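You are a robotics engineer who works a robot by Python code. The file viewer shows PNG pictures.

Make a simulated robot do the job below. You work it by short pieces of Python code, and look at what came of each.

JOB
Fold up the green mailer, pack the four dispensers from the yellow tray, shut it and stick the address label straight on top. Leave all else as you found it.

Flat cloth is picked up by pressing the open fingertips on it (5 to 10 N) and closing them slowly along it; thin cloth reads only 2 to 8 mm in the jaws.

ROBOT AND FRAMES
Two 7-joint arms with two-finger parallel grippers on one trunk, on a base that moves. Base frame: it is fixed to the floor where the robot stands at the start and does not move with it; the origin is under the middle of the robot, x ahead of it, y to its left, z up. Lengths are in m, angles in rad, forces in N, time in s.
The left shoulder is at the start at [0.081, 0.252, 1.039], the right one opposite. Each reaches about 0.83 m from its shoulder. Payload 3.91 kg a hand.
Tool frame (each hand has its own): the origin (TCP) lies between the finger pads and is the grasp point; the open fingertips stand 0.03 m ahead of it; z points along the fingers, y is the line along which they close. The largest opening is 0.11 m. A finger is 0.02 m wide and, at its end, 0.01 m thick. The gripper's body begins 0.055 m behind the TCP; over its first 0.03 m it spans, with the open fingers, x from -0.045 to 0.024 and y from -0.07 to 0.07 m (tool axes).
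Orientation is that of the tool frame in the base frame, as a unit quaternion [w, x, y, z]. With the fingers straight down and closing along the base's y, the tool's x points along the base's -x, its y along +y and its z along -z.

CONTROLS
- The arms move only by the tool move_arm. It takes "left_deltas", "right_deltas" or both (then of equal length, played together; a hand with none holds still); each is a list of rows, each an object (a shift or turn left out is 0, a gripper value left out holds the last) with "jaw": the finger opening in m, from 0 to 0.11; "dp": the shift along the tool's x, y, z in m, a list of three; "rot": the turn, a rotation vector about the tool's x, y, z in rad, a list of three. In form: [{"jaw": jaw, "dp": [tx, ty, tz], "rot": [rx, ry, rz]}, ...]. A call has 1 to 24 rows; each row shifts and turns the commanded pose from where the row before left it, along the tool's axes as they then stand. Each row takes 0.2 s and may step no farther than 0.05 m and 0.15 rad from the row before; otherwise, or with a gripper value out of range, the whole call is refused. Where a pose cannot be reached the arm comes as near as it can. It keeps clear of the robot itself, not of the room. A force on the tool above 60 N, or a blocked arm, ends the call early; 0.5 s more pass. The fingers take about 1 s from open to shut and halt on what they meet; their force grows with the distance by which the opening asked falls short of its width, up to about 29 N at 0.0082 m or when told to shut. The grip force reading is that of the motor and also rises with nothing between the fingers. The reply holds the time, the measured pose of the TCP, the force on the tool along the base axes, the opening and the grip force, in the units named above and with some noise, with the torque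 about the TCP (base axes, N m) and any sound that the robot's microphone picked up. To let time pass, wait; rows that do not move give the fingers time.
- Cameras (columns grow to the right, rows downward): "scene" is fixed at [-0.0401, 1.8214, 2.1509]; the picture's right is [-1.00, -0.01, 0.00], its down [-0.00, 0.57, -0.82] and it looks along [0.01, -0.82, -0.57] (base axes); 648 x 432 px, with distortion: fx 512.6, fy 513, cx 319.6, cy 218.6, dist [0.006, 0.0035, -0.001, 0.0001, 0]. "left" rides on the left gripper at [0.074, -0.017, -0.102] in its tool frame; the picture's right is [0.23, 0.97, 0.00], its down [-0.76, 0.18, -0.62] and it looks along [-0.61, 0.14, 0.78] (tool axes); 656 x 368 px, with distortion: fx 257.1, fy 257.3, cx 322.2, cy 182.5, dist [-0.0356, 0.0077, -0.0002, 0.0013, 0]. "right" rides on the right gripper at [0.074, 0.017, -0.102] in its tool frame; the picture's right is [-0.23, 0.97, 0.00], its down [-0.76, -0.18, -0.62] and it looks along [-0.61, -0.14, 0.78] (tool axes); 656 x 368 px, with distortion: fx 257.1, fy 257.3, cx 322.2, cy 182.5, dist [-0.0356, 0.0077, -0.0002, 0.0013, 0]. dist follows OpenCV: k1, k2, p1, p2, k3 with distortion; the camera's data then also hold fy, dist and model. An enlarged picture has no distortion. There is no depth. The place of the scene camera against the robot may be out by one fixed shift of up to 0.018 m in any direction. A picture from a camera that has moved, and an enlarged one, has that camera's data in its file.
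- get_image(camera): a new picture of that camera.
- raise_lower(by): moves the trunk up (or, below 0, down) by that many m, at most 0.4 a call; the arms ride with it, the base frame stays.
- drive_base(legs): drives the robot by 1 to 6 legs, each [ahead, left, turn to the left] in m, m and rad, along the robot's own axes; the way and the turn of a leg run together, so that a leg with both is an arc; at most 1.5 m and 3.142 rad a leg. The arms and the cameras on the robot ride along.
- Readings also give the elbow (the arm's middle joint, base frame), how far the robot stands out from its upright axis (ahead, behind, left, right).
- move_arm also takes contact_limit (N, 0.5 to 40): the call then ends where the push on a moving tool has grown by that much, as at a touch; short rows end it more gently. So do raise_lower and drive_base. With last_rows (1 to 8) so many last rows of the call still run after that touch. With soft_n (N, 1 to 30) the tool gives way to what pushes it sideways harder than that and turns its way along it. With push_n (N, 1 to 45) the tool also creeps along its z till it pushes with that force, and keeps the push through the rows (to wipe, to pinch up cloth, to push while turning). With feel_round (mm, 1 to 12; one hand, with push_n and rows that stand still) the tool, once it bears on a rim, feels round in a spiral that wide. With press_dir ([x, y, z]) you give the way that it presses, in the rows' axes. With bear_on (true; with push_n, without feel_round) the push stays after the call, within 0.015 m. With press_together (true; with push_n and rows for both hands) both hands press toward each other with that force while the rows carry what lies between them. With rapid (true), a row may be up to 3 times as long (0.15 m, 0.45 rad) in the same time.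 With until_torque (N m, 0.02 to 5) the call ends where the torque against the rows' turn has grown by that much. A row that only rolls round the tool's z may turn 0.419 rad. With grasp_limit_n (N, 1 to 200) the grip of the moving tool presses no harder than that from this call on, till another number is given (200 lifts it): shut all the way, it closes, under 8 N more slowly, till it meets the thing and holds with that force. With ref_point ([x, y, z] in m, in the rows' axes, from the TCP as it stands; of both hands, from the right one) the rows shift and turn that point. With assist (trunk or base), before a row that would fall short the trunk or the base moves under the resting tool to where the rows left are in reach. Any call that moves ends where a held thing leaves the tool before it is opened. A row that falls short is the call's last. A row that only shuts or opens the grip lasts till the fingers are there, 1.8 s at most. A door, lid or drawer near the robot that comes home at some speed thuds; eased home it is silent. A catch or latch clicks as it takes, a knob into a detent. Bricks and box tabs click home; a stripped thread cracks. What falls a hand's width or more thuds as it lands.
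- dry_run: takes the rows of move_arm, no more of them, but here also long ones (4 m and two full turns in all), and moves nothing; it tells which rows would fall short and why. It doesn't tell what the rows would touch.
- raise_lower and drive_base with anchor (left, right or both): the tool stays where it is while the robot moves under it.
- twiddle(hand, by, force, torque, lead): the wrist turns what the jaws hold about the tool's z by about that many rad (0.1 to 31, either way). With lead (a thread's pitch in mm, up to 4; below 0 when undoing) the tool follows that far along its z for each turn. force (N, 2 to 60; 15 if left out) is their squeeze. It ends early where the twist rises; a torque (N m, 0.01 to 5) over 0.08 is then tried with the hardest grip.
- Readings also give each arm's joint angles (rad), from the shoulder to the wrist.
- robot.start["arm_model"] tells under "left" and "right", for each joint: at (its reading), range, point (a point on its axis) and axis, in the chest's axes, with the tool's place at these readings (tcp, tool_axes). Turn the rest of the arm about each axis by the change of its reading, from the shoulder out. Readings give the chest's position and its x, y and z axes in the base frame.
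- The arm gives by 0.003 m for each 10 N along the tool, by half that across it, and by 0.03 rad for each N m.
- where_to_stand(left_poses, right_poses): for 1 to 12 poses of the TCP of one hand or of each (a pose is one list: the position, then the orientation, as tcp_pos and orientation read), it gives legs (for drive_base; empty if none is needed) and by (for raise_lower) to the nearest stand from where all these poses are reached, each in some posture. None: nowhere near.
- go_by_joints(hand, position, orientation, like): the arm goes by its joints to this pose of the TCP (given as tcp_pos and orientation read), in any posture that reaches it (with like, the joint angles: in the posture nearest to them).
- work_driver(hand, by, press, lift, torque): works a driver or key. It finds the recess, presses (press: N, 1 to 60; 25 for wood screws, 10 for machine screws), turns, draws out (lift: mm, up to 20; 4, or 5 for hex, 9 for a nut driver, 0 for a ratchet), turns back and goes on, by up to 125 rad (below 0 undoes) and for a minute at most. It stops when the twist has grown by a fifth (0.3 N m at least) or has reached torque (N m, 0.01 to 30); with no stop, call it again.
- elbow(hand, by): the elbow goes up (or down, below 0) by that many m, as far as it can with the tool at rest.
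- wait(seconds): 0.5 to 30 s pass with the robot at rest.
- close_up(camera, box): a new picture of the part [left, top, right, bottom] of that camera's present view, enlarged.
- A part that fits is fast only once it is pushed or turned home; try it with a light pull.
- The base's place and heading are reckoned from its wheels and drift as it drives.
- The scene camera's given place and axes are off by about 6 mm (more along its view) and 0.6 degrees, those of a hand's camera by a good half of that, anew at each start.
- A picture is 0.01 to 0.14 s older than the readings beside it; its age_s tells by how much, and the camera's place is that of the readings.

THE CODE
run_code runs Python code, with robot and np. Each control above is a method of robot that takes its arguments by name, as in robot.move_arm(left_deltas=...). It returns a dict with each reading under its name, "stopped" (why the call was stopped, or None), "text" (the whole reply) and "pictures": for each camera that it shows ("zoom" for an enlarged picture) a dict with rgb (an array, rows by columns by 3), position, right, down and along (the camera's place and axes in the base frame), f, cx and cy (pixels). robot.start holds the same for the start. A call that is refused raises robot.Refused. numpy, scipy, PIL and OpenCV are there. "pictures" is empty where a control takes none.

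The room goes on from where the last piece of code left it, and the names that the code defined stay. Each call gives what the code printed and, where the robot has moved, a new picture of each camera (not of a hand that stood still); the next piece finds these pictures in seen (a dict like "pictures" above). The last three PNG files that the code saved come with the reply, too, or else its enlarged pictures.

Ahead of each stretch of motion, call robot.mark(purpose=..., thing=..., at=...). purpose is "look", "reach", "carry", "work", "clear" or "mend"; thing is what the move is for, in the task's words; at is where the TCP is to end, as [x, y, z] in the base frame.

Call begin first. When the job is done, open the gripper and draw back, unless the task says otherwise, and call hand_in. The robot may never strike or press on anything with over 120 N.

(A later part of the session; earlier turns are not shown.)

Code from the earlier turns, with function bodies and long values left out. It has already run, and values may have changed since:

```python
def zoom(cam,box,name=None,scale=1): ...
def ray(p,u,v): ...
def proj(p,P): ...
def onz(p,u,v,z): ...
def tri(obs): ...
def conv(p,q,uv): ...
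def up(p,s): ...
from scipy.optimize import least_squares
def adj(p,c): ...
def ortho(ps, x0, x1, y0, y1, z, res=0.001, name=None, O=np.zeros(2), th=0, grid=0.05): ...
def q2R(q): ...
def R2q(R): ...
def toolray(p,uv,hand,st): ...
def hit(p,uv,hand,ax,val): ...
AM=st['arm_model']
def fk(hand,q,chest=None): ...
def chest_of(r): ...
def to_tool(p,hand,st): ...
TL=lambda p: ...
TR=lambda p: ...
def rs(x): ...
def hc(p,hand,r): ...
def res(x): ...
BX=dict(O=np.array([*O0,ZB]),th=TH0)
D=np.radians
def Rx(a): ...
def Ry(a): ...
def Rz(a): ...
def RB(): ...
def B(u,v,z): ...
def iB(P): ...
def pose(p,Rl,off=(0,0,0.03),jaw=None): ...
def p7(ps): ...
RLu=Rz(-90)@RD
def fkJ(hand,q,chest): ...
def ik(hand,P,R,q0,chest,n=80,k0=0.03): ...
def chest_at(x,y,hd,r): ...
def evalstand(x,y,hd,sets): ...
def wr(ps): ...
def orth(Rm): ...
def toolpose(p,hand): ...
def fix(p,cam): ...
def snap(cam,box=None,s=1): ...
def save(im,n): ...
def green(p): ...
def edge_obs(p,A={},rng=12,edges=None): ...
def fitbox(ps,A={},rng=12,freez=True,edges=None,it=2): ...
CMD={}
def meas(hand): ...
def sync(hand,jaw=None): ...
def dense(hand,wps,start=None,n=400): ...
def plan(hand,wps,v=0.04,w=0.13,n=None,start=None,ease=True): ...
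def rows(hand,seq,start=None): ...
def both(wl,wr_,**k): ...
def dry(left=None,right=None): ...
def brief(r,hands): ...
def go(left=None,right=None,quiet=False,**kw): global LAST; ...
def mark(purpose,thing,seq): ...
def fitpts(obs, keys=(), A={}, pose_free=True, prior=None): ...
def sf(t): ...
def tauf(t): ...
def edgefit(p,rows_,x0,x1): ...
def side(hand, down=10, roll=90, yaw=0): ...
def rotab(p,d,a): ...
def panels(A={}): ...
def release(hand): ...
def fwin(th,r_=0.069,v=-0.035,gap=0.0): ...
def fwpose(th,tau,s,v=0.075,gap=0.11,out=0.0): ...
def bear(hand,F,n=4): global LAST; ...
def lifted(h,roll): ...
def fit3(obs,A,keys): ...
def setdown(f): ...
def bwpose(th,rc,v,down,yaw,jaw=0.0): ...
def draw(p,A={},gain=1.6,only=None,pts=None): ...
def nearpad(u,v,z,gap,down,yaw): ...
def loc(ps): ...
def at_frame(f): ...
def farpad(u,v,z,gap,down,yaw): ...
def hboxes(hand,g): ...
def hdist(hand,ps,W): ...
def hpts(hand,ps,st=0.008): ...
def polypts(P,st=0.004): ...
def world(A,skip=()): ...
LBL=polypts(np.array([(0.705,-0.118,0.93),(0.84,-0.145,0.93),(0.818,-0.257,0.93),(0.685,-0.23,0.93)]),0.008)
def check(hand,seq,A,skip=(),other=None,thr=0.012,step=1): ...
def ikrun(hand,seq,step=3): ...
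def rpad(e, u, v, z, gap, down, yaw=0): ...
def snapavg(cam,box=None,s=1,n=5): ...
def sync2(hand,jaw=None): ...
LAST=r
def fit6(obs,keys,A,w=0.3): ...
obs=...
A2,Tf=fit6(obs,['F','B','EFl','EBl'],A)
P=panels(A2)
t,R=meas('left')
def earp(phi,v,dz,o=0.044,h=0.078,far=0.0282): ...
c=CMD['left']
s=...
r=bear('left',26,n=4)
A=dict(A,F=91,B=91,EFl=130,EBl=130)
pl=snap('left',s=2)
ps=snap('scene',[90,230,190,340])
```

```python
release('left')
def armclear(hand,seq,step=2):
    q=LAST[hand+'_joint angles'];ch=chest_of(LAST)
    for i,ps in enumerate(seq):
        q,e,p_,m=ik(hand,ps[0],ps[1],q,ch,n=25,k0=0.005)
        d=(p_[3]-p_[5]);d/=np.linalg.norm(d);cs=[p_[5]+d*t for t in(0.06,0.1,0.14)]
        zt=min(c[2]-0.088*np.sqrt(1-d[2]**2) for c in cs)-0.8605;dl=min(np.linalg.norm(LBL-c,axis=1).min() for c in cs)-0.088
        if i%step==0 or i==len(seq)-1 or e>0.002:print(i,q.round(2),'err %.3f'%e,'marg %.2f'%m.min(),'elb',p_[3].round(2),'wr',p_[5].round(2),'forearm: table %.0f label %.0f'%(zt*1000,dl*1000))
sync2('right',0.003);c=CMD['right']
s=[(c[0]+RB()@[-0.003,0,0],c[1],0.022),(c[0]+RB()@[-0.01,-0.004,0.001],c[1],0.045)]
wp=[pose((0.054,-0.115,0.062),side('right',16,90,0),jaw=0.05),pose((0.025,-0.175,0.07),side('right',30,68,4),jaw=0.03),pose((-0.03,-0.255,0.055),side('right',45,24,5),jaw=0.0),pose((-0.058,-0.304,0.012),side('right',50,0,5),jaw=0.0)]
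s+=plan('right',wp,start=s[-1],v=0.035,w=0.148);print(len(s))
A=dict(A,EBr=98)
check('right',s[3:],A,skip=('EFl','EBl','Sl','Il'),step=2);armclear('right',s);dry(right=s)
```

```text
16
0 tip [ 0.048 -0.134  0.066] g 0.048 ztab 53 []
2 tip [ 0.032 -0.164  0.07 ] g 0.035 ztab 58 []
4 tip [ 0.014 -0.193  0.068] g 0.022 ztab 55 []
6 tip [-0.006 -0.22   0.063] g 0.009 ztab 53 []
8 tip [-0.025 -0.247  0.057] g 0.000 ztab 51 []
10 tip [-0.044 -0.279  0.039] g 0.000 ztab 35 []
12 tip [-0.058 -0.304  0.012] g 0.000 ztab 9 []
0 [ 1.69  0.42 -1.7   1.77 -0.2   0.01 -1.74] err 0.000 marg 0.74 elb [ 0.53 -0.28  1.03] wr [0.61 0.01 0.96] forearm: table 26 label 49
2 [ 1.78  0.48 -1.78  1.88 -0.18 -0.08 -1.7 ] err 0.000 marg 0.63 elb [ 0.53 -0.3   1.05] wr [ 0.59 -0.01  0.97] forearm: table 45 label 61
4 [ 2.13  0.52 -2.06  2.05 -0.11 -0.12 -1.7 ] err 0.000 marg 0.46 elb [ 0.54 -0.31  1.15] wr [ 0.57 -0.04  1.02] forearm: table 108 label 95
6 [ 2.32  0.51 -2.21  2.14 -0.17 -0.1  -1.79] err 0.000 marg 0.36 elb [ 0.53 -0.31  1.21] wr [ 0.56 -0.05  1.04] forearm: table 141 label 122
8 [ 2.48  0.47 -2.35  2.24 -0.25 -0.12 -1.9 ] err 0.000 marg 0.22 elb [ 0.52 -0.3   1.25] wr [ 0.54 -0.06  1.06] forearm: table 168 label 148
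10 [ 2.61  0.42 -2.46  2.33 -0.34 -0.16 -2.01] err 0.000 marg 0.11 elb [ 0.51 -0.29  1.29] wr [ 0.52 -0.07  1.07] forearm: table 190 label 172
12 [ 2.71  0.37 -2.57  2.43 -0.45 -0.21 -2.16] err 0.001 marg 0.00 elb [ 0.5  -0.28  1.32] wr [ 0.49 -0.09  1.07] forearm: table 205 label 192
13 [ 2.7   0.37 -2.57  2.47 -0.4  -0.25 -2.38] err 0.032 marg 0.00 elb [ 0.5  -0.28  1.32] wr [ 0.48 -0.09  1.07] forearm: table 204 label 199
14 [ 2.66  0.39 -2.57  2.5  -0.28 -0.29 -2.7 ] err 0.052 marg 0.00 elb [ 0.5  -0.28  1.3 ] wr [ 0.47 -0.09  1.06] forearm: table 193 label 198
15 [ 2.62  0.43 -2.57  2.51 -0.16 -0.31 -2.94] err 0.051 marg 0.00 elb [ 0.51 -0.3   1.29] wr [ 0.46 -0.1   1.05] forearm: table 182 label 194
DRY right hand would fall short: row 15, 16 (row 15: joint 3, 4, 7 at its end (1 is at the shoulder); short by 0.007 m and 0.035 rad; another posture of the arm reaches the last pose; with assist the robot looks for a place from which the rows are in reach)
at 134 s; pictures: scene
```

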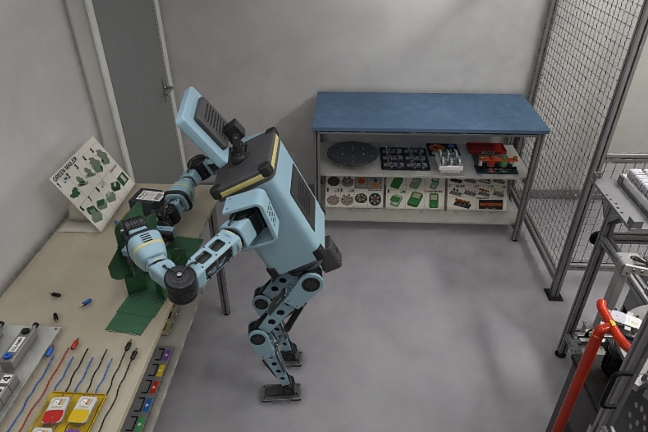

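```python
def armclear(hand,seq,step=2,k0=0.005):
    q=LAST[hand+'_joint angles'];ch=chest_of(LAST)
    for i,ps in enumerate(seq):
        q,e,p_,m=ik(hand,ps[0],ps[1],q,ch,n=25,k0=k0)
        d=(p_[3]-p_[5]);d/=np.linalg.norm(d);cs=[p_[5]+d*t for t in(0.06,0.1,0.14)]
        zt=min(c[2]-0.088*np.sqrt(1-d[2]**2) for c in cs)-0.8605;dl=min(np.linalg.norm(LBL-c,axis=1).min() for c in cs)-0.088
        if i%step==0 or i==len(seq)-1 or e>0.002:print(i,q.round(2),'err %.3f'%e,'marg %.2f'%m.min(),'elb',p_[3].round(2),'wr',p_[5].round(2),'forearm: table %.0f label %.0f'%(zt*1000,dl*1000))
    return q
print(np.array(AM['right']['range']).round(2).tolist())
s=[(c[0]+RB()@[-0.003,0,0],c[1],0.022),(c[0]+RB()@[-0.011,-0.004,0.001],c[1],0.045)]
wp=[pose((0.056,-0.108,0.061),side('right',12,90,-9),jaw=0.05),pose((0.045,-0.15,0.066),side('right',24,80,-18),jaw=0.04),pose((0.01,-0.205,0.066),side('right',42,52,-10),jaw=0.015),pose((-0.035,-0.265,0.048),side('right',49,18,9),jaw=0.0),pose((-0.058,-0.302,0.012),side('right',50,0,18),jaw=0.0)]
s+=plan('right',wp,start=s[-1],v=0.035,w=0.148);print(len(s))
armclear('right',s);dry(right=s)
```

```text
[[-1.15, 2.97], [-0.4, 2.57], [-2.57, 2.57], [0.03, 2.51], [-2.86, 2.86], [-2.01, 2.01], [-3.0, 3.0]]
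20
0 [ 1.69  0.42 -1.7   1.77 -0.2   0.01 -1.74] err 0.000 marg 0.74 elb [ 0.53 -0.28  1.03] wr [0.61 0.01 0.96] forearm: table 26 label 49
2 [ 1.68  0.46 -1.7   1.87 -0.21 -0.13 -1.73] err 0.000 marg 0.64 elb [ 0.52 -0.29  1.03] wr [0.58 0.   0.96] forearm: table 28 label 64
4 [ 1.84  0.52 -1.84  2.13 -0.07 -0.56 -1.77] err 0.000 marg 0.38 elb [ 0.53 -0.31  1.07] wr [ 0.53 -0.01  1.  ] forearm: table 67 label 109
6 [ 2.12  0.5  -2.01  2.27  0.19 -0.69 -1.95] err 0.000 marg 0.24 elb [ 0.54 -0.31  1.15] wr [ 0.5  -0.02  1.04] forearm: table 118 label 149
8 [ 2.34  0.46 -2.15  2.31  0.36 -0.56 -2.16] err 0.000 marg 0.21 elb [ 0.53 -0.3   1.22] wr [ 0.51 -0.03  1.06] forearm: table 157 label 168
10 [ 2.51  0.43 -2.29  2.34  0.4  -0.42 -2.35] err 0.000 marg 0.17 elb [ 0.52 -0.29  1.26] wr [ 0.51 -0.04  1.08] forearm: table 184 label 182
12 [ 2.62  0.4  -2.4   2.36  0.3  -0.28 -2.48] err 0.000 marg 0.15 elb [ 0.51 -0.28  1.29] wr [ 0.51 -0.06  1.08] forearm: table 199 label 190
14 [ 2.68  0.38 -2.49  2.38  0.1  -0.17 -2.56] err 0.000 marg 0.08 elb [ 0.5  -0.28  1.31] wr [ 0.51 -0.07  1.08] forearm: table 206 label 191
16 [ 2.69  0.4  -2.55  2.4  -0.17 -0.09 -2.61] err 0.000 marg 0.02 elb [ 0.5  -0.28  1.31] wr [ 0.5  -0.09  1.07] forearm: table 203 label 186
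17 [ 2.67  0.41 -2.57  2.4  -0.32 -0.07 -2.65] err 0.008 marg 0.00 elb [ 0.5  -0.29  1.3 ] wr [ 0.5  -0.09  1.07] forearm: table 195 label 181
18 [ 2.64  0.43 -2.57  2.41 -0.47 -0.06 -2.7 ] err 0.030 marg 0.00 elb [ 0.5  -0.3   1.29] wr [ 0.5  -0.1   1.06] forearm: table 186 label 176
19 [ 2.62  0.44 -2.57  2.41 -0.55 -0.06 -2.72] err 0.042 marg 0.00 elb [ 0.51 -0.3   1.29] wr [ 0.5  -0.1   1.05] forearm: table 182 label 174
DRY right hand would fall short: row 19, 20 (row 19: joint 3, 7 at its end (1 is at the shoulder); short by 0.018 m and 0.122 rad; another posture of the arm reaches the last pose; with assist the robot looks for a place from which the rows are in reach)
at 134 s; pictures: scene
```

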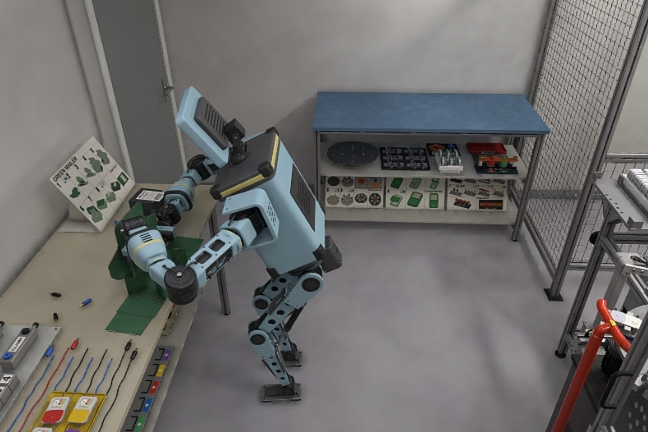

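```python
s=[(c[0]+RB()@[-0.003,0,0],c[1],0.022),(c[0]+RB()@[-0.011,-0.004,0.001],c[1],0.045)]
wp=[pose((0.055,-0.108,0.064),side('right',13,88,9),jaw=0.05),pose((0.025,-0.145,0.07),side('right',20,76,21),jaw=0.04),pose((-0.015,-0.20,0.066),side('right',35,50,26),jaw=0.015),pose((-0.045,-0.265,0.046),side('right',47,18,22),jaw=0.0),pose((-0.058,-0.302,0.012),side('right',50,0,18),jaw=0.0)]
s+=plan('right',wp,start=s[-1],v=0.035,w=0.148);print(len(s))
armclear('right',s);dry(right=s)
check('right',s[2:],A,skip=('EFl','EBl','Sl','Il'),step=2)
```

```text
16
0 [ 1.69  0.42 -1.7   1.77 -0.2   0.01 -1.74] err 0.000 marg 0.74 elb [ 0.53 -0.28  1.03] wr [0.61 0.01 0.96] forearm: table 26 label 49
2 [ 1.75  0.46 -1.74  1.8  -0.21  0.08 -1.72] err 0.000 marg 0.71 elb [ 0.53 -0.29  1.05] wr [ 0.61 -0.01  0.97] forearm: table 38 label 46
4 [ 1.89  0.51 -1.83  1.8  -0.3   0.32 -1.73] err 0.000 marg 0.71 elb [ 0.53 -0.31  1.09] wr [ 0.63 -0.03  1.  ] forearm: table 70 label 42
6 [ 2.01  0.54 -1.9   1.88 -0.46  0.41 -1.76] err 0.000 marg 0.63 elb [ 0.53 -0.32  1.12] wr [ 0.62 -0.04  1.02] forearm: table 98 label 64
8 [ 2.14  0.57 -1.99  2.   -0.66  0.4  -1.76] err 0.000 marg 0.51 elb [ 0.53 -0.33  1.16] wr [ 0.6  -0.05  1.05] forearm: table 126 label 95
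10 [ 2.26  0.59 -2.08  2.13 -0.89  0.39 -1.75] err 0.000 marg 0.38 elb [ 0.52 -0.34  1.19] wr [ 0.57 -0.06  1.06] forearm: table 148 label 125
12 [ 2.37  0.63 -2.18  2.26 -1.18  0.35 -1.72] err 0.000 marg 0.25 elb [ 0.51 -0.35  1.22] wr [ 0.54 -0.08  1.07] forearm: table 161 label 150
14 [ 2.38  0.69 -2.28  2.39 -1.63  0.34 -1.64] err 0.000 marg 0.13 elb [ 0.5  -0.37  1.21] wr [ 0.51 -0.1   1.05] forearm: table 148 label 158
15 [ 2.31  0.74 -2.26  2.41 -1.76  0.39 -1.65] err 0.000 marg 0.10 elb [ 0.49 -0.38  1.19] wr [ 0.5  -0.11  1.04] forearm: table 135 label 156
DRY every row is in reach
0 tip [ 0.055 -0.099  0.06 ] g 0.049 ztab 36 ['B/tip+1 10', 'EBr/tip-1 2']
2 tip [ 0.038 -0.132  0.069] g 0.045 ztab 46 ['Dr/tip+1 7']
4 tip [ 0.013 -0.161  0.069] g 0.033 ztab 50 []
6 tip [-0.007 -0.188  0.067] g 0.020 ztab 54 []
8 tip [-0.025 -0.219  0.062] g 0.009 ztab 53 []
10 tip [-0.04  -0.253  0.051] g 0.001 ztab 45 []
12 tip [-0.055 -0.292  0.023] g 0.000 ztab 20 []
13 tip [-0.058 -0.302  0.012] g 0.000 ztab 9 []
at 134 s; pictures: scene
```

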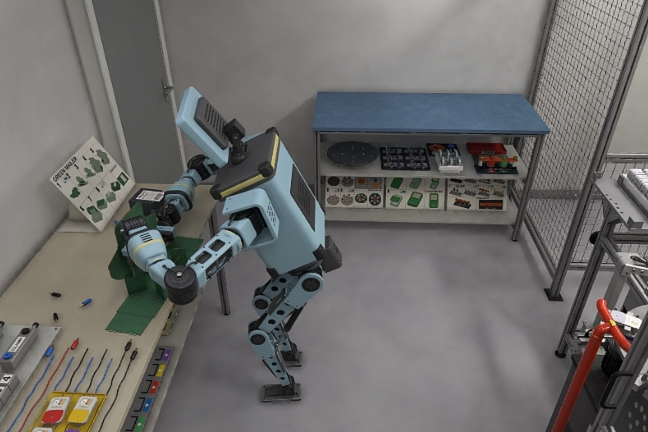

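```python
mark('reach','green mailer right side wall',s);r=go(right=s);brief(r,['left'])
pr=snap('right',s=2);pl=snap('left',s=2);ps=snap('scene',[110,200,230,320])
edge=np.array([(0.502+0.045*(y-0.04),y,0.8605) for y in np.arange(-0.06,0.2,0.02)])
save(draw(pr,A,pts=edge),'a.png');save(draw(pl,A,2.0),'b.png');save(draw(ps,A,pts=edge),'c.png')
```

```text
right tcp(box) [-0.0497 -0.3198  0.0373] F(box) [ 0.2  0.4 -0.8] T [-0.02, 0.0, -0.01] gap 0.0 grip 22.5 q [2.512, 0.579, -2.484, 2.407, -1.859, 0.164, -1.45] elb [0.5054, -0.3344, 1.2483]
t 138.2 stopped: None ["right joints allow a turn about the tool's z of: [4.712, -1.92]", 'stops so far: 1'] chest [0.2167, 0.0804, 1.1481]
right meas-cmd (box mm) [ 1.7 -0.4  1.8] rot deg [-0.29  0.31 -0.32]
left tcp(box) [0.0003 0.0753 0.1049] F(box) [-2.4  3.3 26.9] T [0.17, 0.01, -0.06] gap 0.0635 grip 0.5 q [1.71, 1.086, -1.122, 2.063, 1.499, -1.784, -0.834] elb [0.4117, 0.6139, 1.0956]
t 138.2 stopped: None ["right joints allow a turn about the tool's z of: [4.712, -1.92]", 'stops so far: 1'] chest [0.2167, 0.0804, 1.1481]
at 138 s; pictures: scene, right, a.png, b.png, c.png
```

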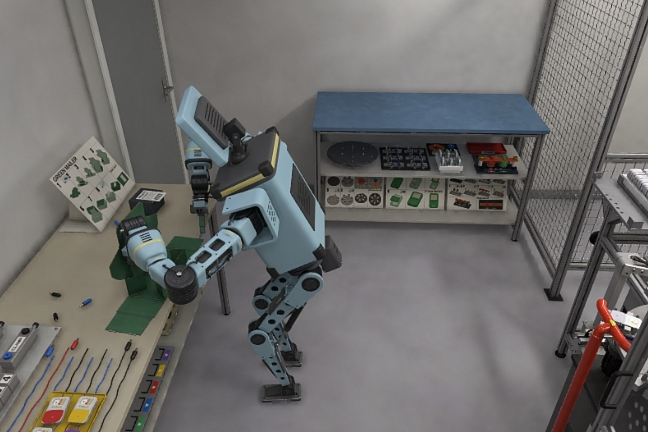

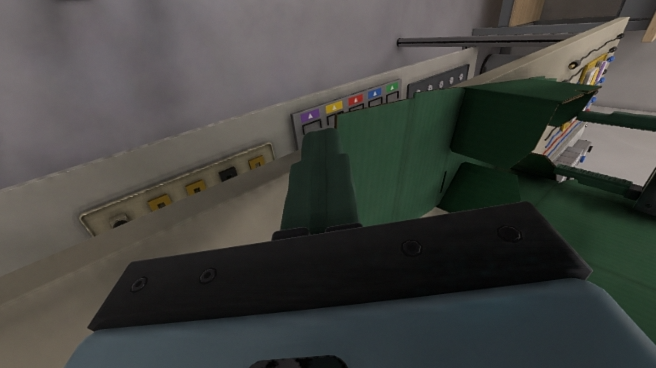

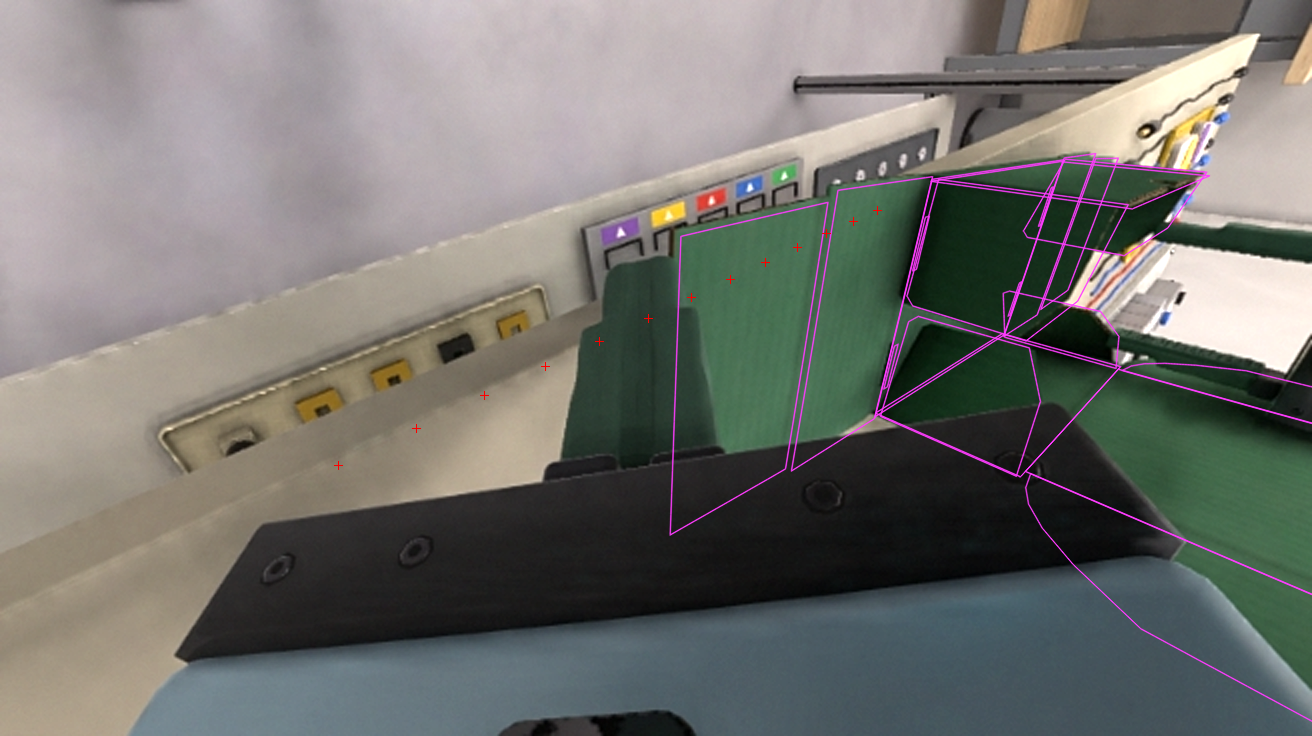

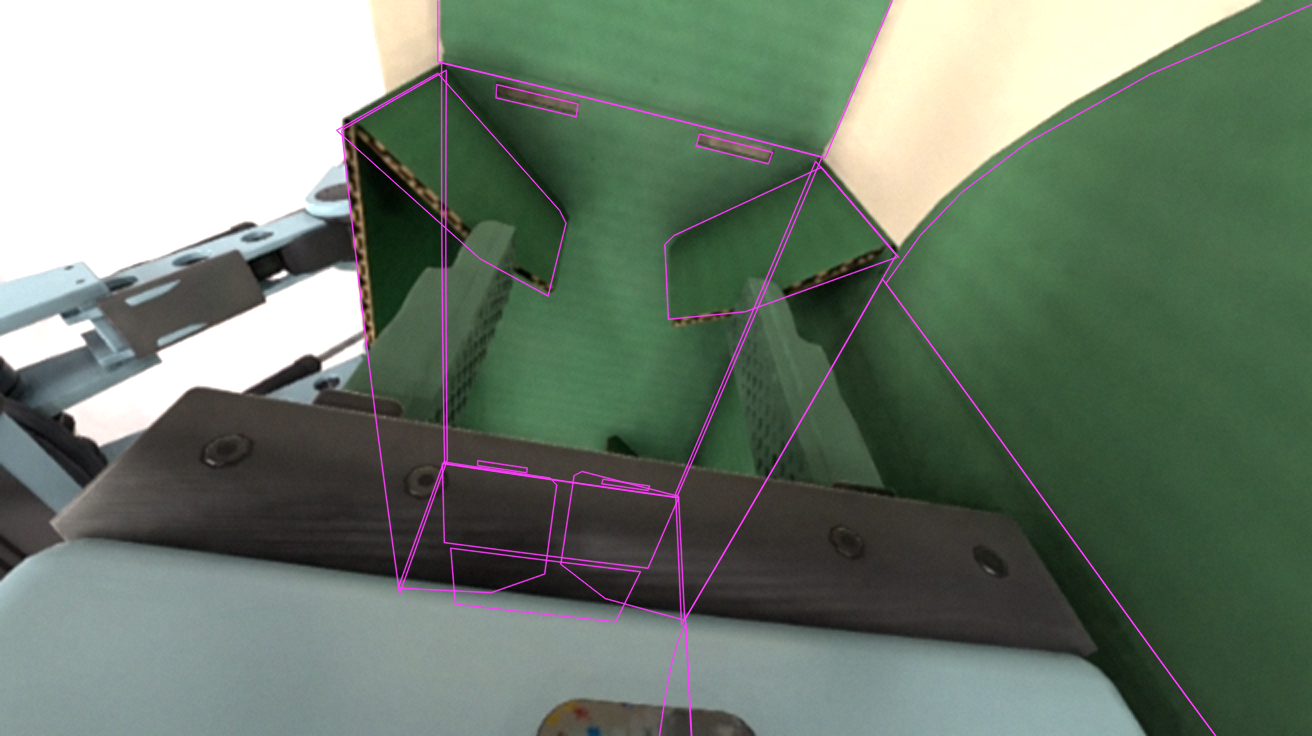

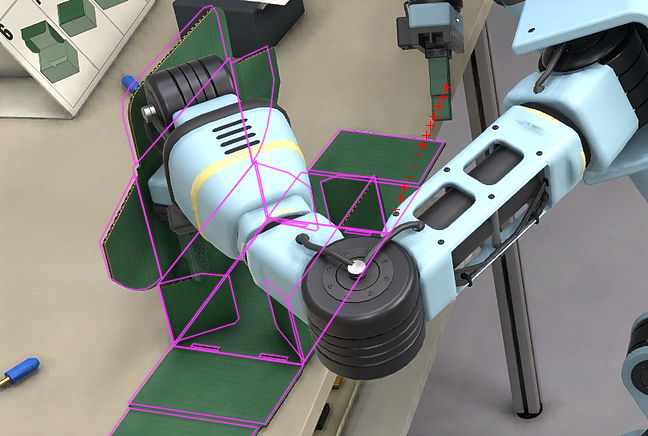

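```python
pz=snap('right',[400,60,600,220],1);save(draw(pz,A,2.5),'a.png');save(draw(pz,None,3.0),'b.png')
for uv in((100,563),(300,470),(575,339)):print('edge',onz(pr,*uv,0.8605).round(4),iB(onz(pr,*uv,0.8605)).round(4))
for uv in((677,229),(829,195),(830,184),(932,176)):print('wing',iB(onz(pr,*uv,0.863)).round(4))
t,R=meas('right');print(iB(t+0.03*R[:,2]),iB(np.array(LAST['right_tcp_pos'])+0.03*R[:,2]),iB(CMD['right'][0]+0.03*R[:,2]))
print(iB(onz(pl,609,442,0.863+0.004)))
```

```text
edge [ 0.4918 -0.106   0.8605] [-0.0202 -0.4345 -0.0025]
edge [ 0.4937 -0.0672  0.8605] [-0.026  -0.396  -0.0025]
edge [0.4964 0.0119 0.8605] [-0.0389 -0.318  -0.0025]
wing [-0.0679 -0.2796  0.    ]
wing [-0.0712 -0.1966  0.    ]
wing [-0.0756 -0.1971  0.    ]
wing [-0.0729 -0.1066  0.    ]
[-0.0564 -0.3024  0.0137] [-0.0556 -0.3015  0.0143] [-0.058  -0.3021  0.0119]
[ 0.0203 -0.0625  0.004 ]
at 138 s; pictures: a.png, b.png
```

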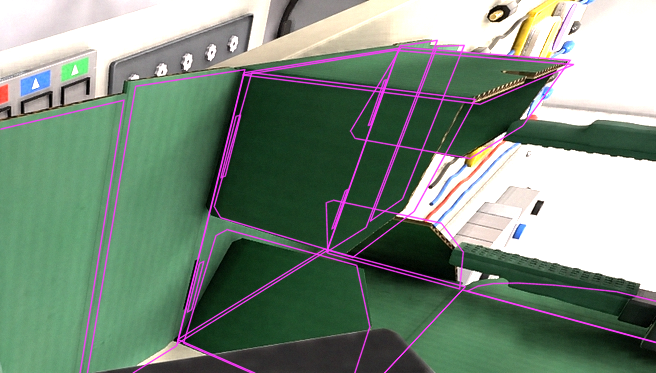

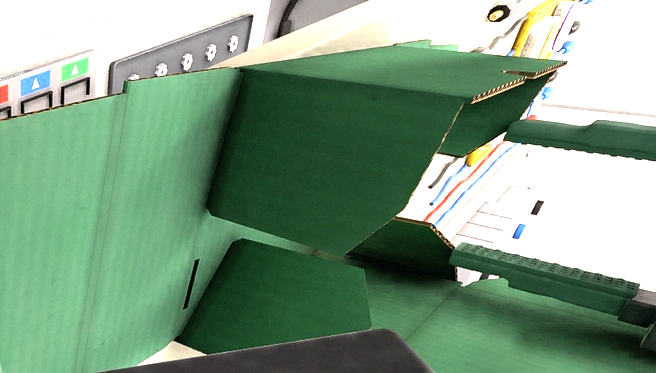

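```python
def epose(u,v,z,down,yaw=0,g=0.0,hand='right',back=0.008):
    # inner finger's back tip edge at (u,v,z); jaws in the v-z plane
    sg=1 if hand=='right' else -1
    return pose((u,v,z),side(hand,down,0,yaw),(0,sg*(g/2+back),0.03),g)
release('left');cl=CMD['left'];print(iB(cl[0]),cl[2])
CMD['right']=(CMD['right'][0]+RB()@[0.002,0,0.002],CMD['right'][1],0.0)
sr=[epose(-0.061,-0.294,0.009,50,18),epose(-0.0625,-0.290,-0.006,50,18),epose(-0.063,-0.282,-0.0145,50,18),epose(-0.063,-0.2735,-0.0135,50,18),epose(-0.063,-0.272,-0.009,50,18)]
sl=[(cl[0]+RB()@[0.0003*f,0,0.0017*f],cl[1],g) for f,g in((0.3,0.0675),(0.65,0.071),(1,0.075),(1,0.075),(1,0.075))]
check('right',sr,A,skip=('EFl','EBl','Sl','Il'));dry(sl,sr)
mark('reach','green mailer right side wall',sr);r=go(sl,sr)
A=dict(A,F=88.5,B=88.5,EBr=98)
pr=snap('right',s=2);pl=snap('left',s=2);pz=snap('right',[400,60,600,220],1)
save(draw(pr,A),'a.png');save(draw(pl,A,2.0),'b.png');save(draw(pz,A,2.5),'c.png')
```

```text
[0.003  0.0763 0.0904] 0.064
0 tip [-0.059 -0.3    0.004] g 0.000 ztab 1 []
1 tip [-0.061 -0.296 -0.011] g 0.000 ztab -14 ['Ir/tip+1 11']
2 tip [-0.061 -0.288 -0.02 ] g 0.000 ztab -22 ['Ir/tip+1 10']
3 tip [-0.061 -0.279 -0.019] g 0.000 ztab -21 ['Ir/tip+1 3']
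4 tip [-0.061 -0.278 -0.014] g 0.000 ztab -17 ['Ir/tip+1 -1']
DRY every row is in reach
left tcp(box) [0.0023 0.0741 0.1061] F(box) [-0.7 -0.5 24.7] T [-0.03, -0.28, -0.03] gap 0.074 grip 0.0 q [1.723, 1.086, -1.11, 2.068, 1.508, -1.785, -0.833] elb [0.4136, 0.6131, 1.0895]
right tcp(box) [-0.0584 -0.298   0.0094] F(box) [ 0.  -3.8 -0.4] T [-0.03, 0.0, 0.0] gap 0.0 grip 22.7 q [2.262, 0.627, -2.265, 2.367, -1.986, 0.365, -1.395] elb [0.5158, -0.3457, 1.1781]
t 139.5 stopped: None ["left joints allow a turn about the tool's z of: [2.094, -3.84]", "right joints allow a turn about the tool's z of: [4.712, -2.443]", 'stops so far: 1'] chest [0.2184, 0.0793, 1.1428]
left meas-cmd (box mm) [-0.  -1.7 13.2] rot deg [-0.34 -0.63 -0.13]
right meas-cmd (box mm) [-2.8 -2.5 -0.3] rot deg [-0.37  0.32 -0.41]
at 139 s; pictures: scene, right, left, a.png, b.png, c.png
```

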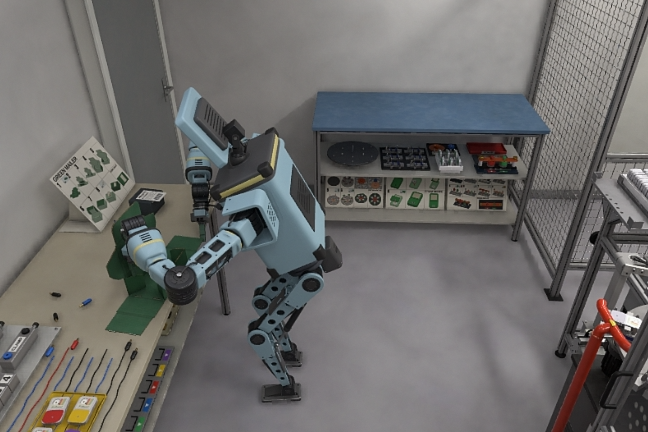

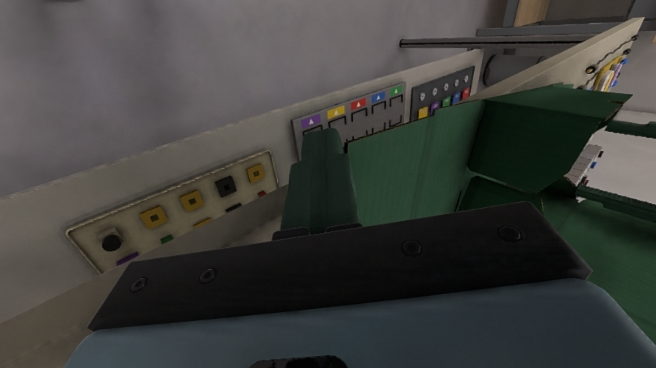

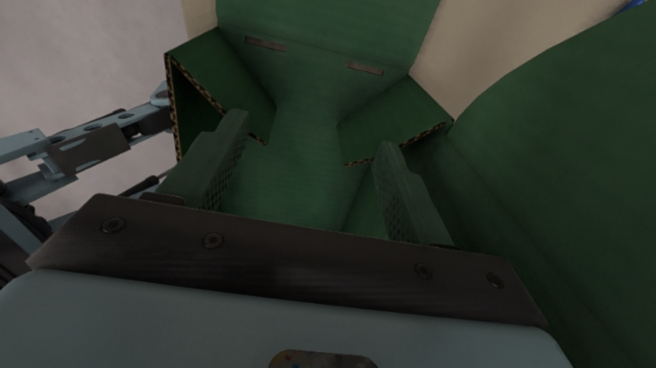

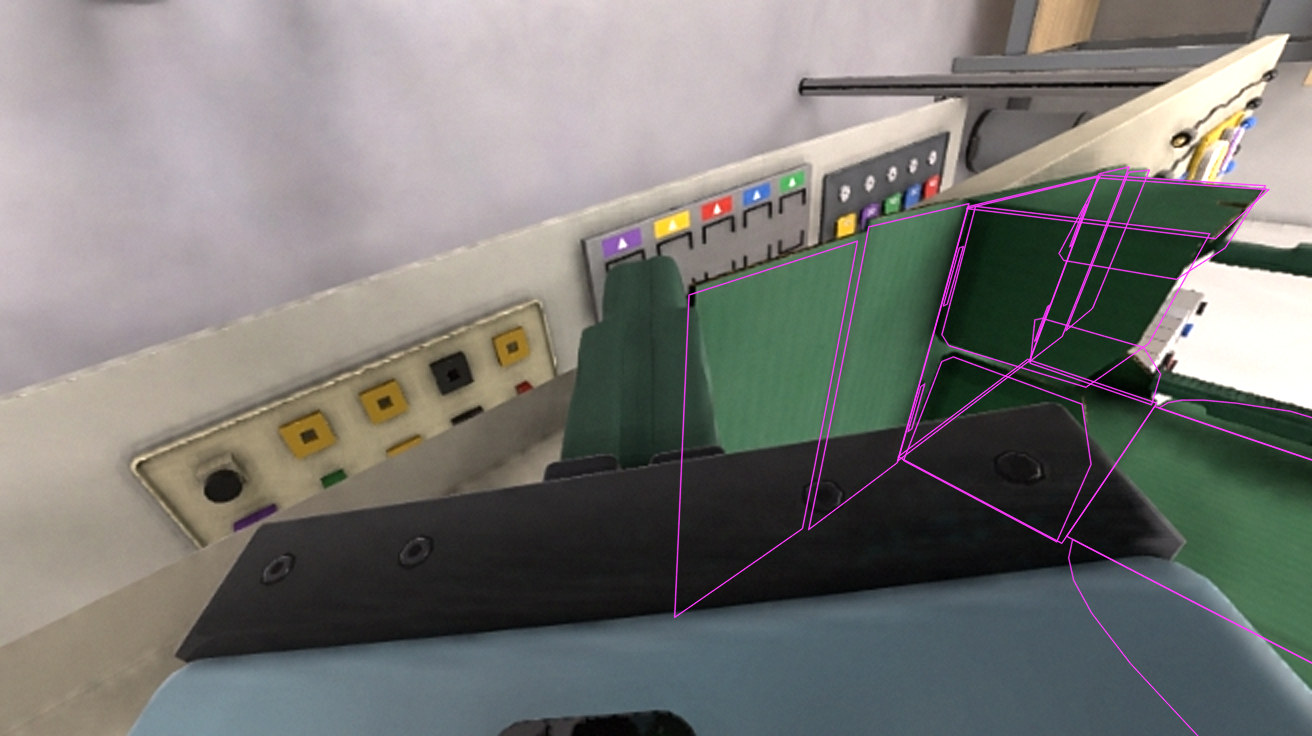

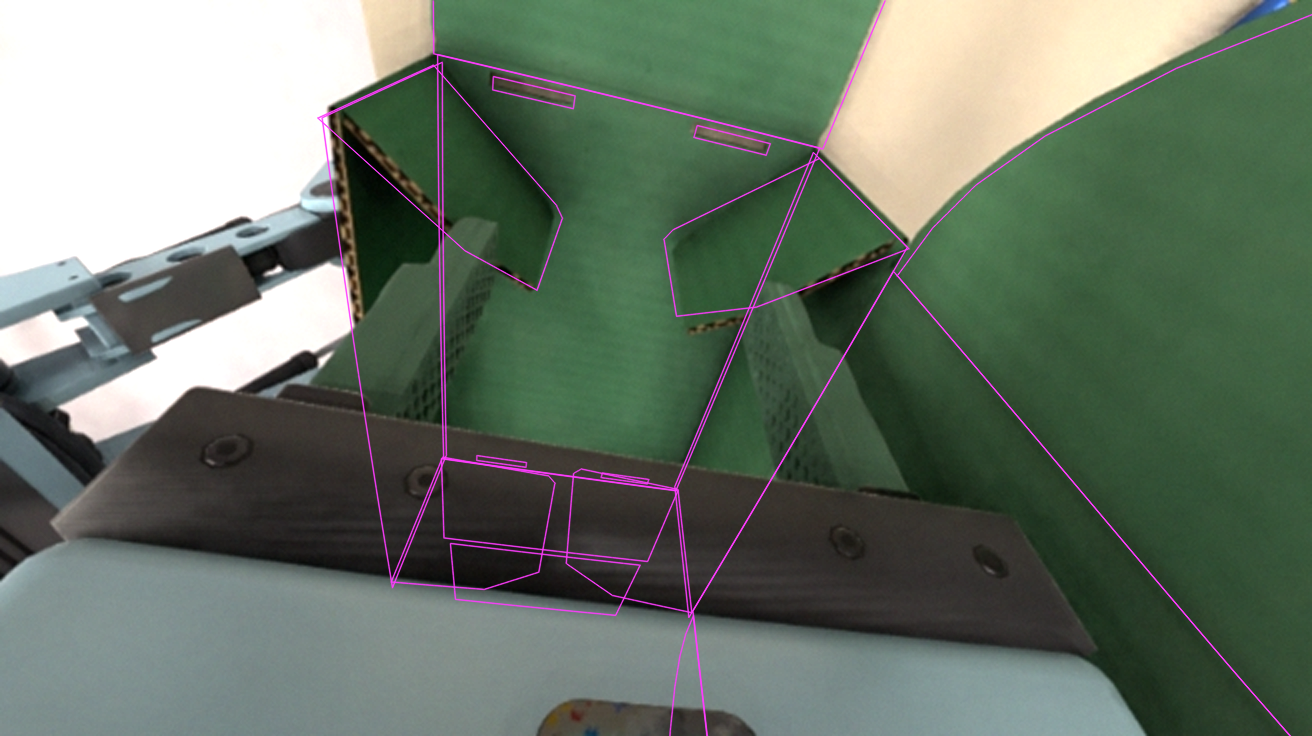

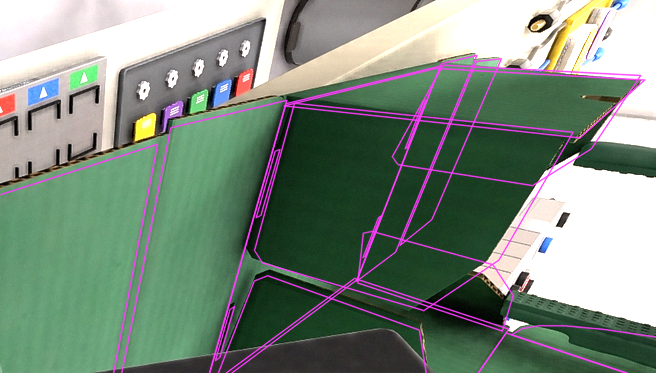

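```python
def warc(phi,rad,u,down,yaw=0,g=0.0,hand='right'):
    sg=-1 if hand=='right' else 1
    return epose(u,sg*(0.1065+rad*np.cos(D(phi))),-0.00125+rad*np.sin(D(phi)),down,yaw,g,hand)
wp=[warc(4,0.1655,-0.062,50,18),warc(16,0.162,-0.057,50,16),warc(30,0.157,-0.044,52,12),warc(48,0.152,-0.024,57,7),warc(68,0.150,-0.008,65,2),warc(88,0.150,-0.004,73,0)]
s=plan('right',wp,v=0.018,w=0.1);print(len(s))
check('right',s,lambda i:dict(A,Sr=0),skip=('EFl','EBl','Sl','Il','Sr','Ir'),step=3);armclear('right',s,4);dry(right=s)
mark('work','green mailer right side wall',s);r=go(right=s);brief(r,['left'])
A=dict(A,Sr=85,Ir=12)
pr=snap('right',s=2);pl=snap('left',s=2);ps=snap('scene',[110,200,230,320])
save(draw(pr,A),'a.png');save(draw(pl,A,2.0),'b.png');save(draw(ps,A),'c.png')
```

```text
16
0 tip [-0.061 -0.278 -0.005] g 0.000 ztab -8 []
3 tip [-0.054 -0.265  0.045] g 0.000 ztab 43 []
6 tip [-0.036 -0.238  0.086] g 0.000 ztab 83 []
9 tip [-0.018 -0.202  0.117] g 0.000 ztab 115 []
12 tip [-0.006 -0.159  0.138] g 0.000 ztab 137 []
15 tip [-0.004 -0.119  0.146] g 0.000 ztab 146 []
0 [ 2.27  0.64 -2.23  2.37 -1.91  0.38 -1.46] err 0.000 marg 0.14 elb [ 0.51 -0.35  1.18] wr [ 0.5  -0.08  1.03] forearm: table 119 label 145
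4 [ 2.28  0.67 -1.98  2.39 -1.71  0.58 -1.44] err 0.000 marg 0.13 elb [ 0.51 -0.36  1.19] wr [ 0.5  -0.07  1.09] forearm: table 168 label 179
8 [ 2.31  0.52 -1.76  2.25 -1.57  0.82 -1.31] err 0.000 marg 0.26 elb [ 0.53 -0.31  1.21] wr [ 0.52 -0.01  1.15] forearm: table 218 label 213
12 [ 2.34  0.27 -1.65  1.98 -1.43  1.08 -1.24] err 0.000 marg 0.54 elb [ 0.55 -0.23  1.23] wr [0.54 0.08 1.2 ] forearm: table 260 label 241
15 [ 2.34  0.09 -1.61  1.76 -1.37  1.22 -1.27] err 0.000 marg 0.49 elb [ 0.56 -0.17  1.23] wr [0.56 0.14 1.22] forearm: table 273 label 261
DRY every row is in reach
right tcp(box) [-0.0053 -0.1288  0.1742] F(box) [-0.1 -1.   0.7] T [-0.01, 0.02, -0.02] gap 0.0 grip 23.3 q [2.562, 0.049, -1.845, 1.765, -1.134, 0.976, -1.353] elb [0.529, -0.1575, 1.298]
t 143.1 stopped: None ["right joints allow a turn about the tool's z of: [2.443, -1.745]", 'stops so far: 1'] chest [0.2168, 0.0806, 1.148]
right meas-cmd (box mm) [-1.4 -1.2 -1.9] rot deg [-0.17  0.43 -0.08]
left tcp(box) [0.0015 0.0776 0.1045] F(box) [-2.9  6.9 21.2] T [0.45, 0.46, -0.28] gap 0.075 grip 0.9 q [1.717, 1.075, -1.124, 2.051, 1.508, -1.805, -0.843] elb [0.4124, 0.6079, 1.0926]
t 143.1 stopped: None ["right joints allow a turn about the tool's z of: [2.443, -1.745]", 'stops so far: 1'] chest [0.2168, 0.0806, 1.148]
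at 143 s; pictures: scene, right, left, a.png, b.png, c.png
```

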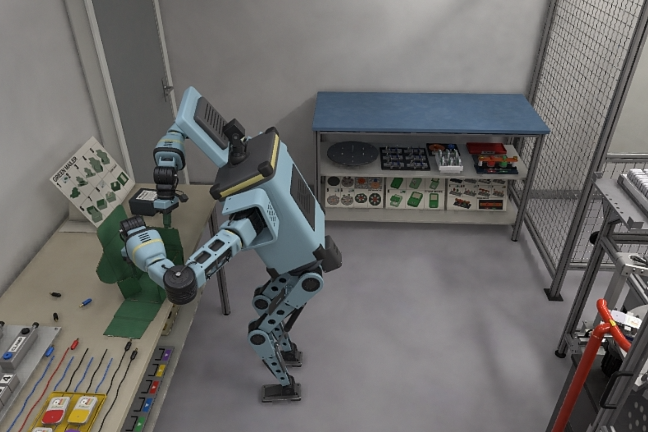

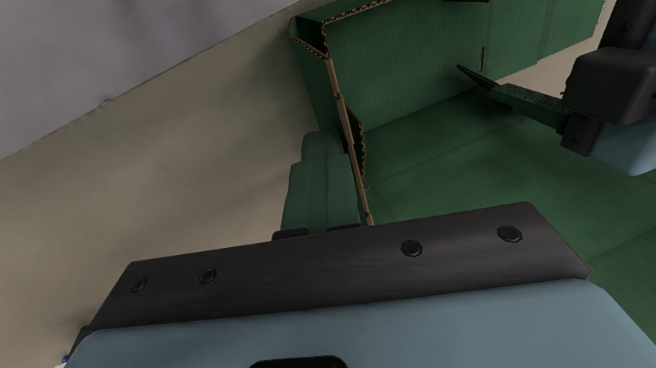

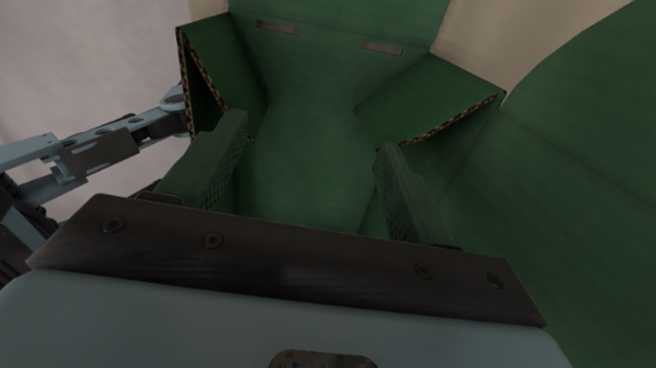

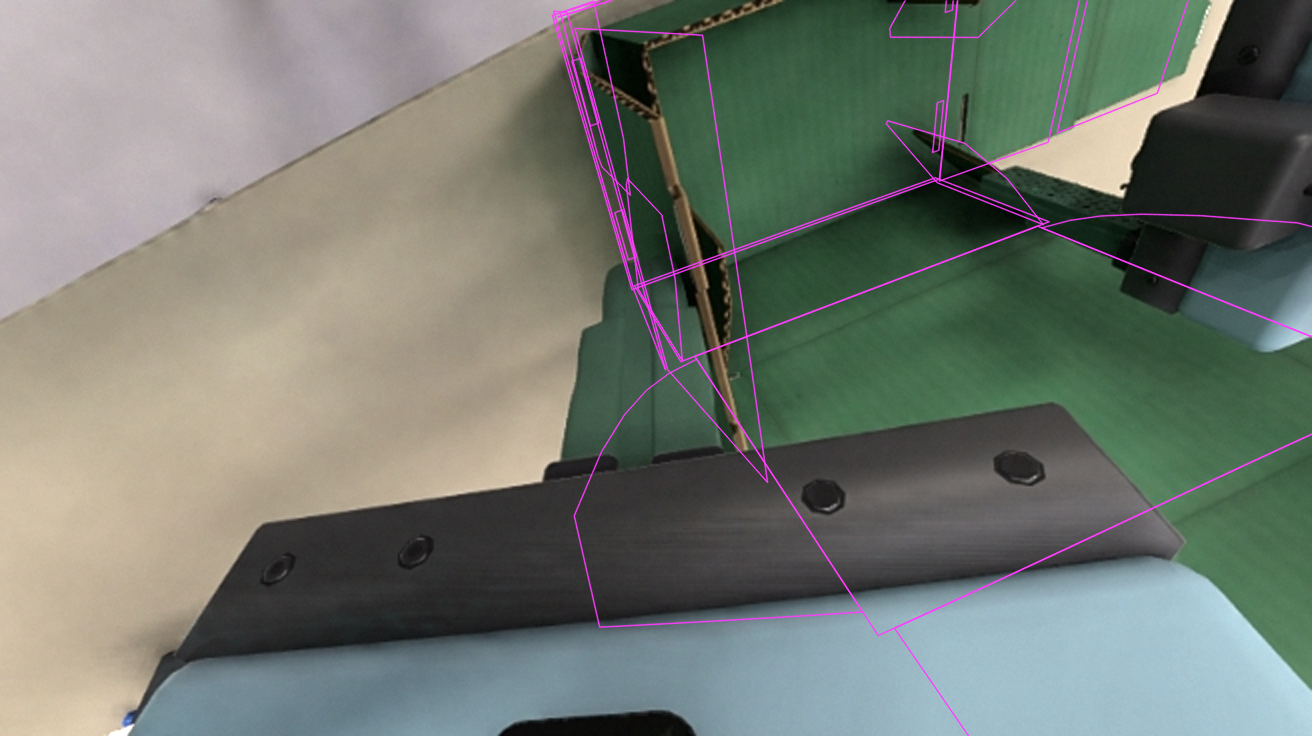

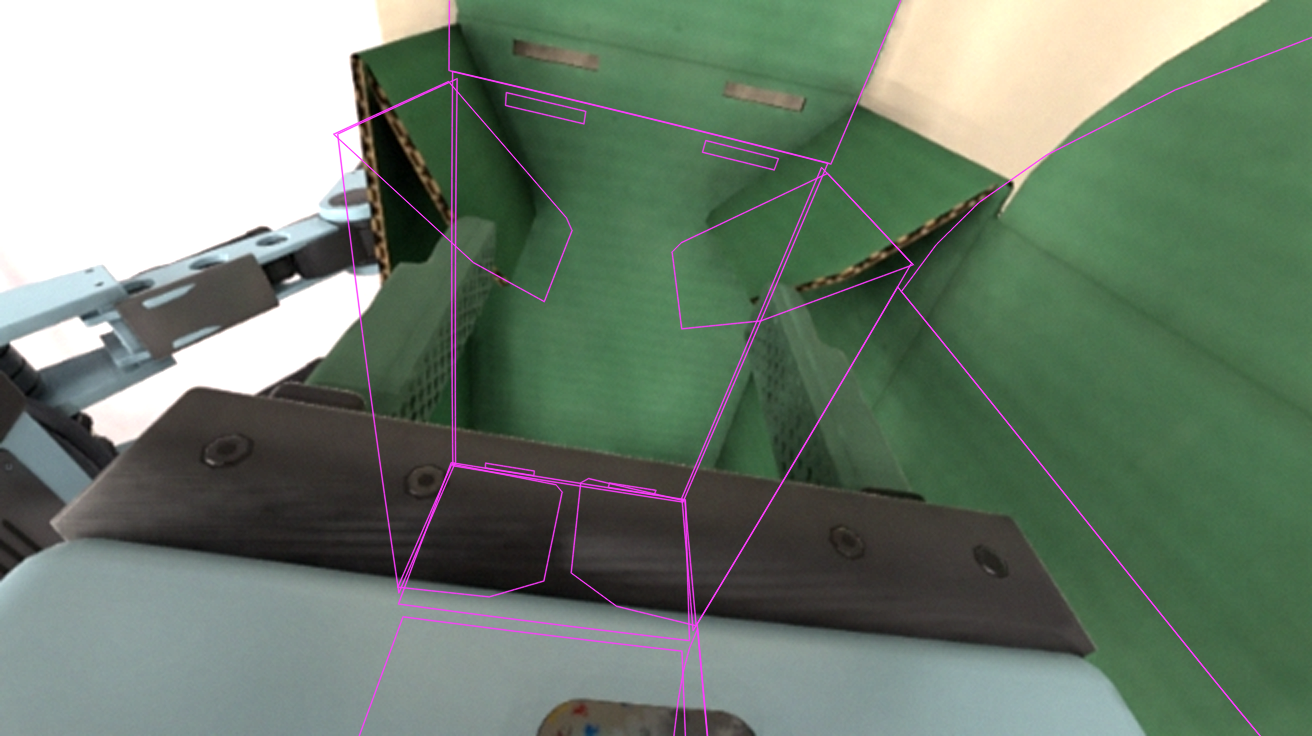

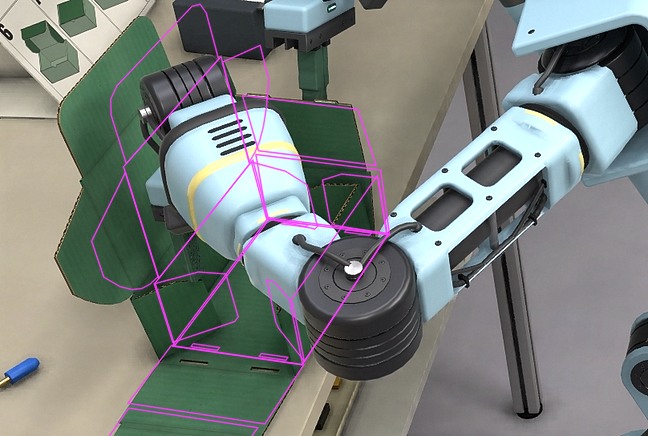

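```python
obsl=[(pl,'slot1l',(0,1,2,3),(764,97)),(pl,'slot-1l',(0,1,2,3),(556,55)),(pl,'Sl',0,(458,22)),(pl,'Sl',1,(862,104)),(pl,'F',2,(356,56)),(pl,'B',2,(1011,185)),(pl,'EBl',3,(752,301)),(pl,'EBl',(1,2),(708,217)),(pl,'EFl',3,(503,283)),(pl,'EFl',(1,2),(534,208))]
A1,Tf=fit6(obsl,['F','B','EFl','EBl'],dict(A,B=75,EFl=150))
A1=fitpts(obsl,['F','B','EFl','EBl'],A1)
t,R=meas('left')
for sg in(1,-1):print('pad',iB(t+R@[0,sg*0.0375,0.03]))
print(panels(A1)['EFl'],panels(A1)['EBl'])
save(draw(pl,A1,2.0),'b.png');save(draw(pr,A1),'a.png');save(draw(ps,A1),'c.png')
```

```text
du dv yaw roll pitch [11.17 19.08  2.52 -0.51 -0.99] {'F': 91.2, 'B': 78.8, 'EFl': 152.3, 'EBl': 133.1, 'EFr': 88.5, 'EBr': 98, 'Sr': 85, 'Ir': 12} [-0.3  0.7  0.7  0.5 -0.3 -0.9 -0.9  0.   0.   0.1 -0.3  0.8  0.3 -0.3 -0.1  0.1 -0.1 -0.5 -0.1  0. ]
pose [0.6077 0.334 ] -8.78 {'F': 90.8, 'B': 80.3, 'EFl': 152.3, 'EBl': 133.5, 'EFr': 88.5, 'EBr': 98, 'Sr': 85, 'Ir': 12} res mm [ 0.5  0.1  0.6  0.1 -1.2 -1.5  0.1 -0.7 -0.4  1.  -0.3  1.   0.1 -0.2  0.5 -0.2  0.4  0.7 -0.1  0.3]
pad [0.0349 0.0567 0.0743]
pad [-0.04    0.0607  0.0753]
[[-0.0726  0.1036  0.0018]
 [-0.0434  0.048   0.0014]
 [-0.0412  0.044   0.0058]
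 [-0.0404  0.044   0.0633]
 [-0.0516  0.0657  0.0765]
 [-0.0715  0.1036  0.0798]] [[0.0729 0.1033 0.0016]
 [0.028  0.0601 0.0092]
 [0.0255 0.057  0.0142]
 [0.0352 0.057  0.0709]
 [0.0549 0.0738 0.0807]
 [0.086  0.1033 0.0784]]
at 143 s; pictures: b.png, a.png, c.png
```

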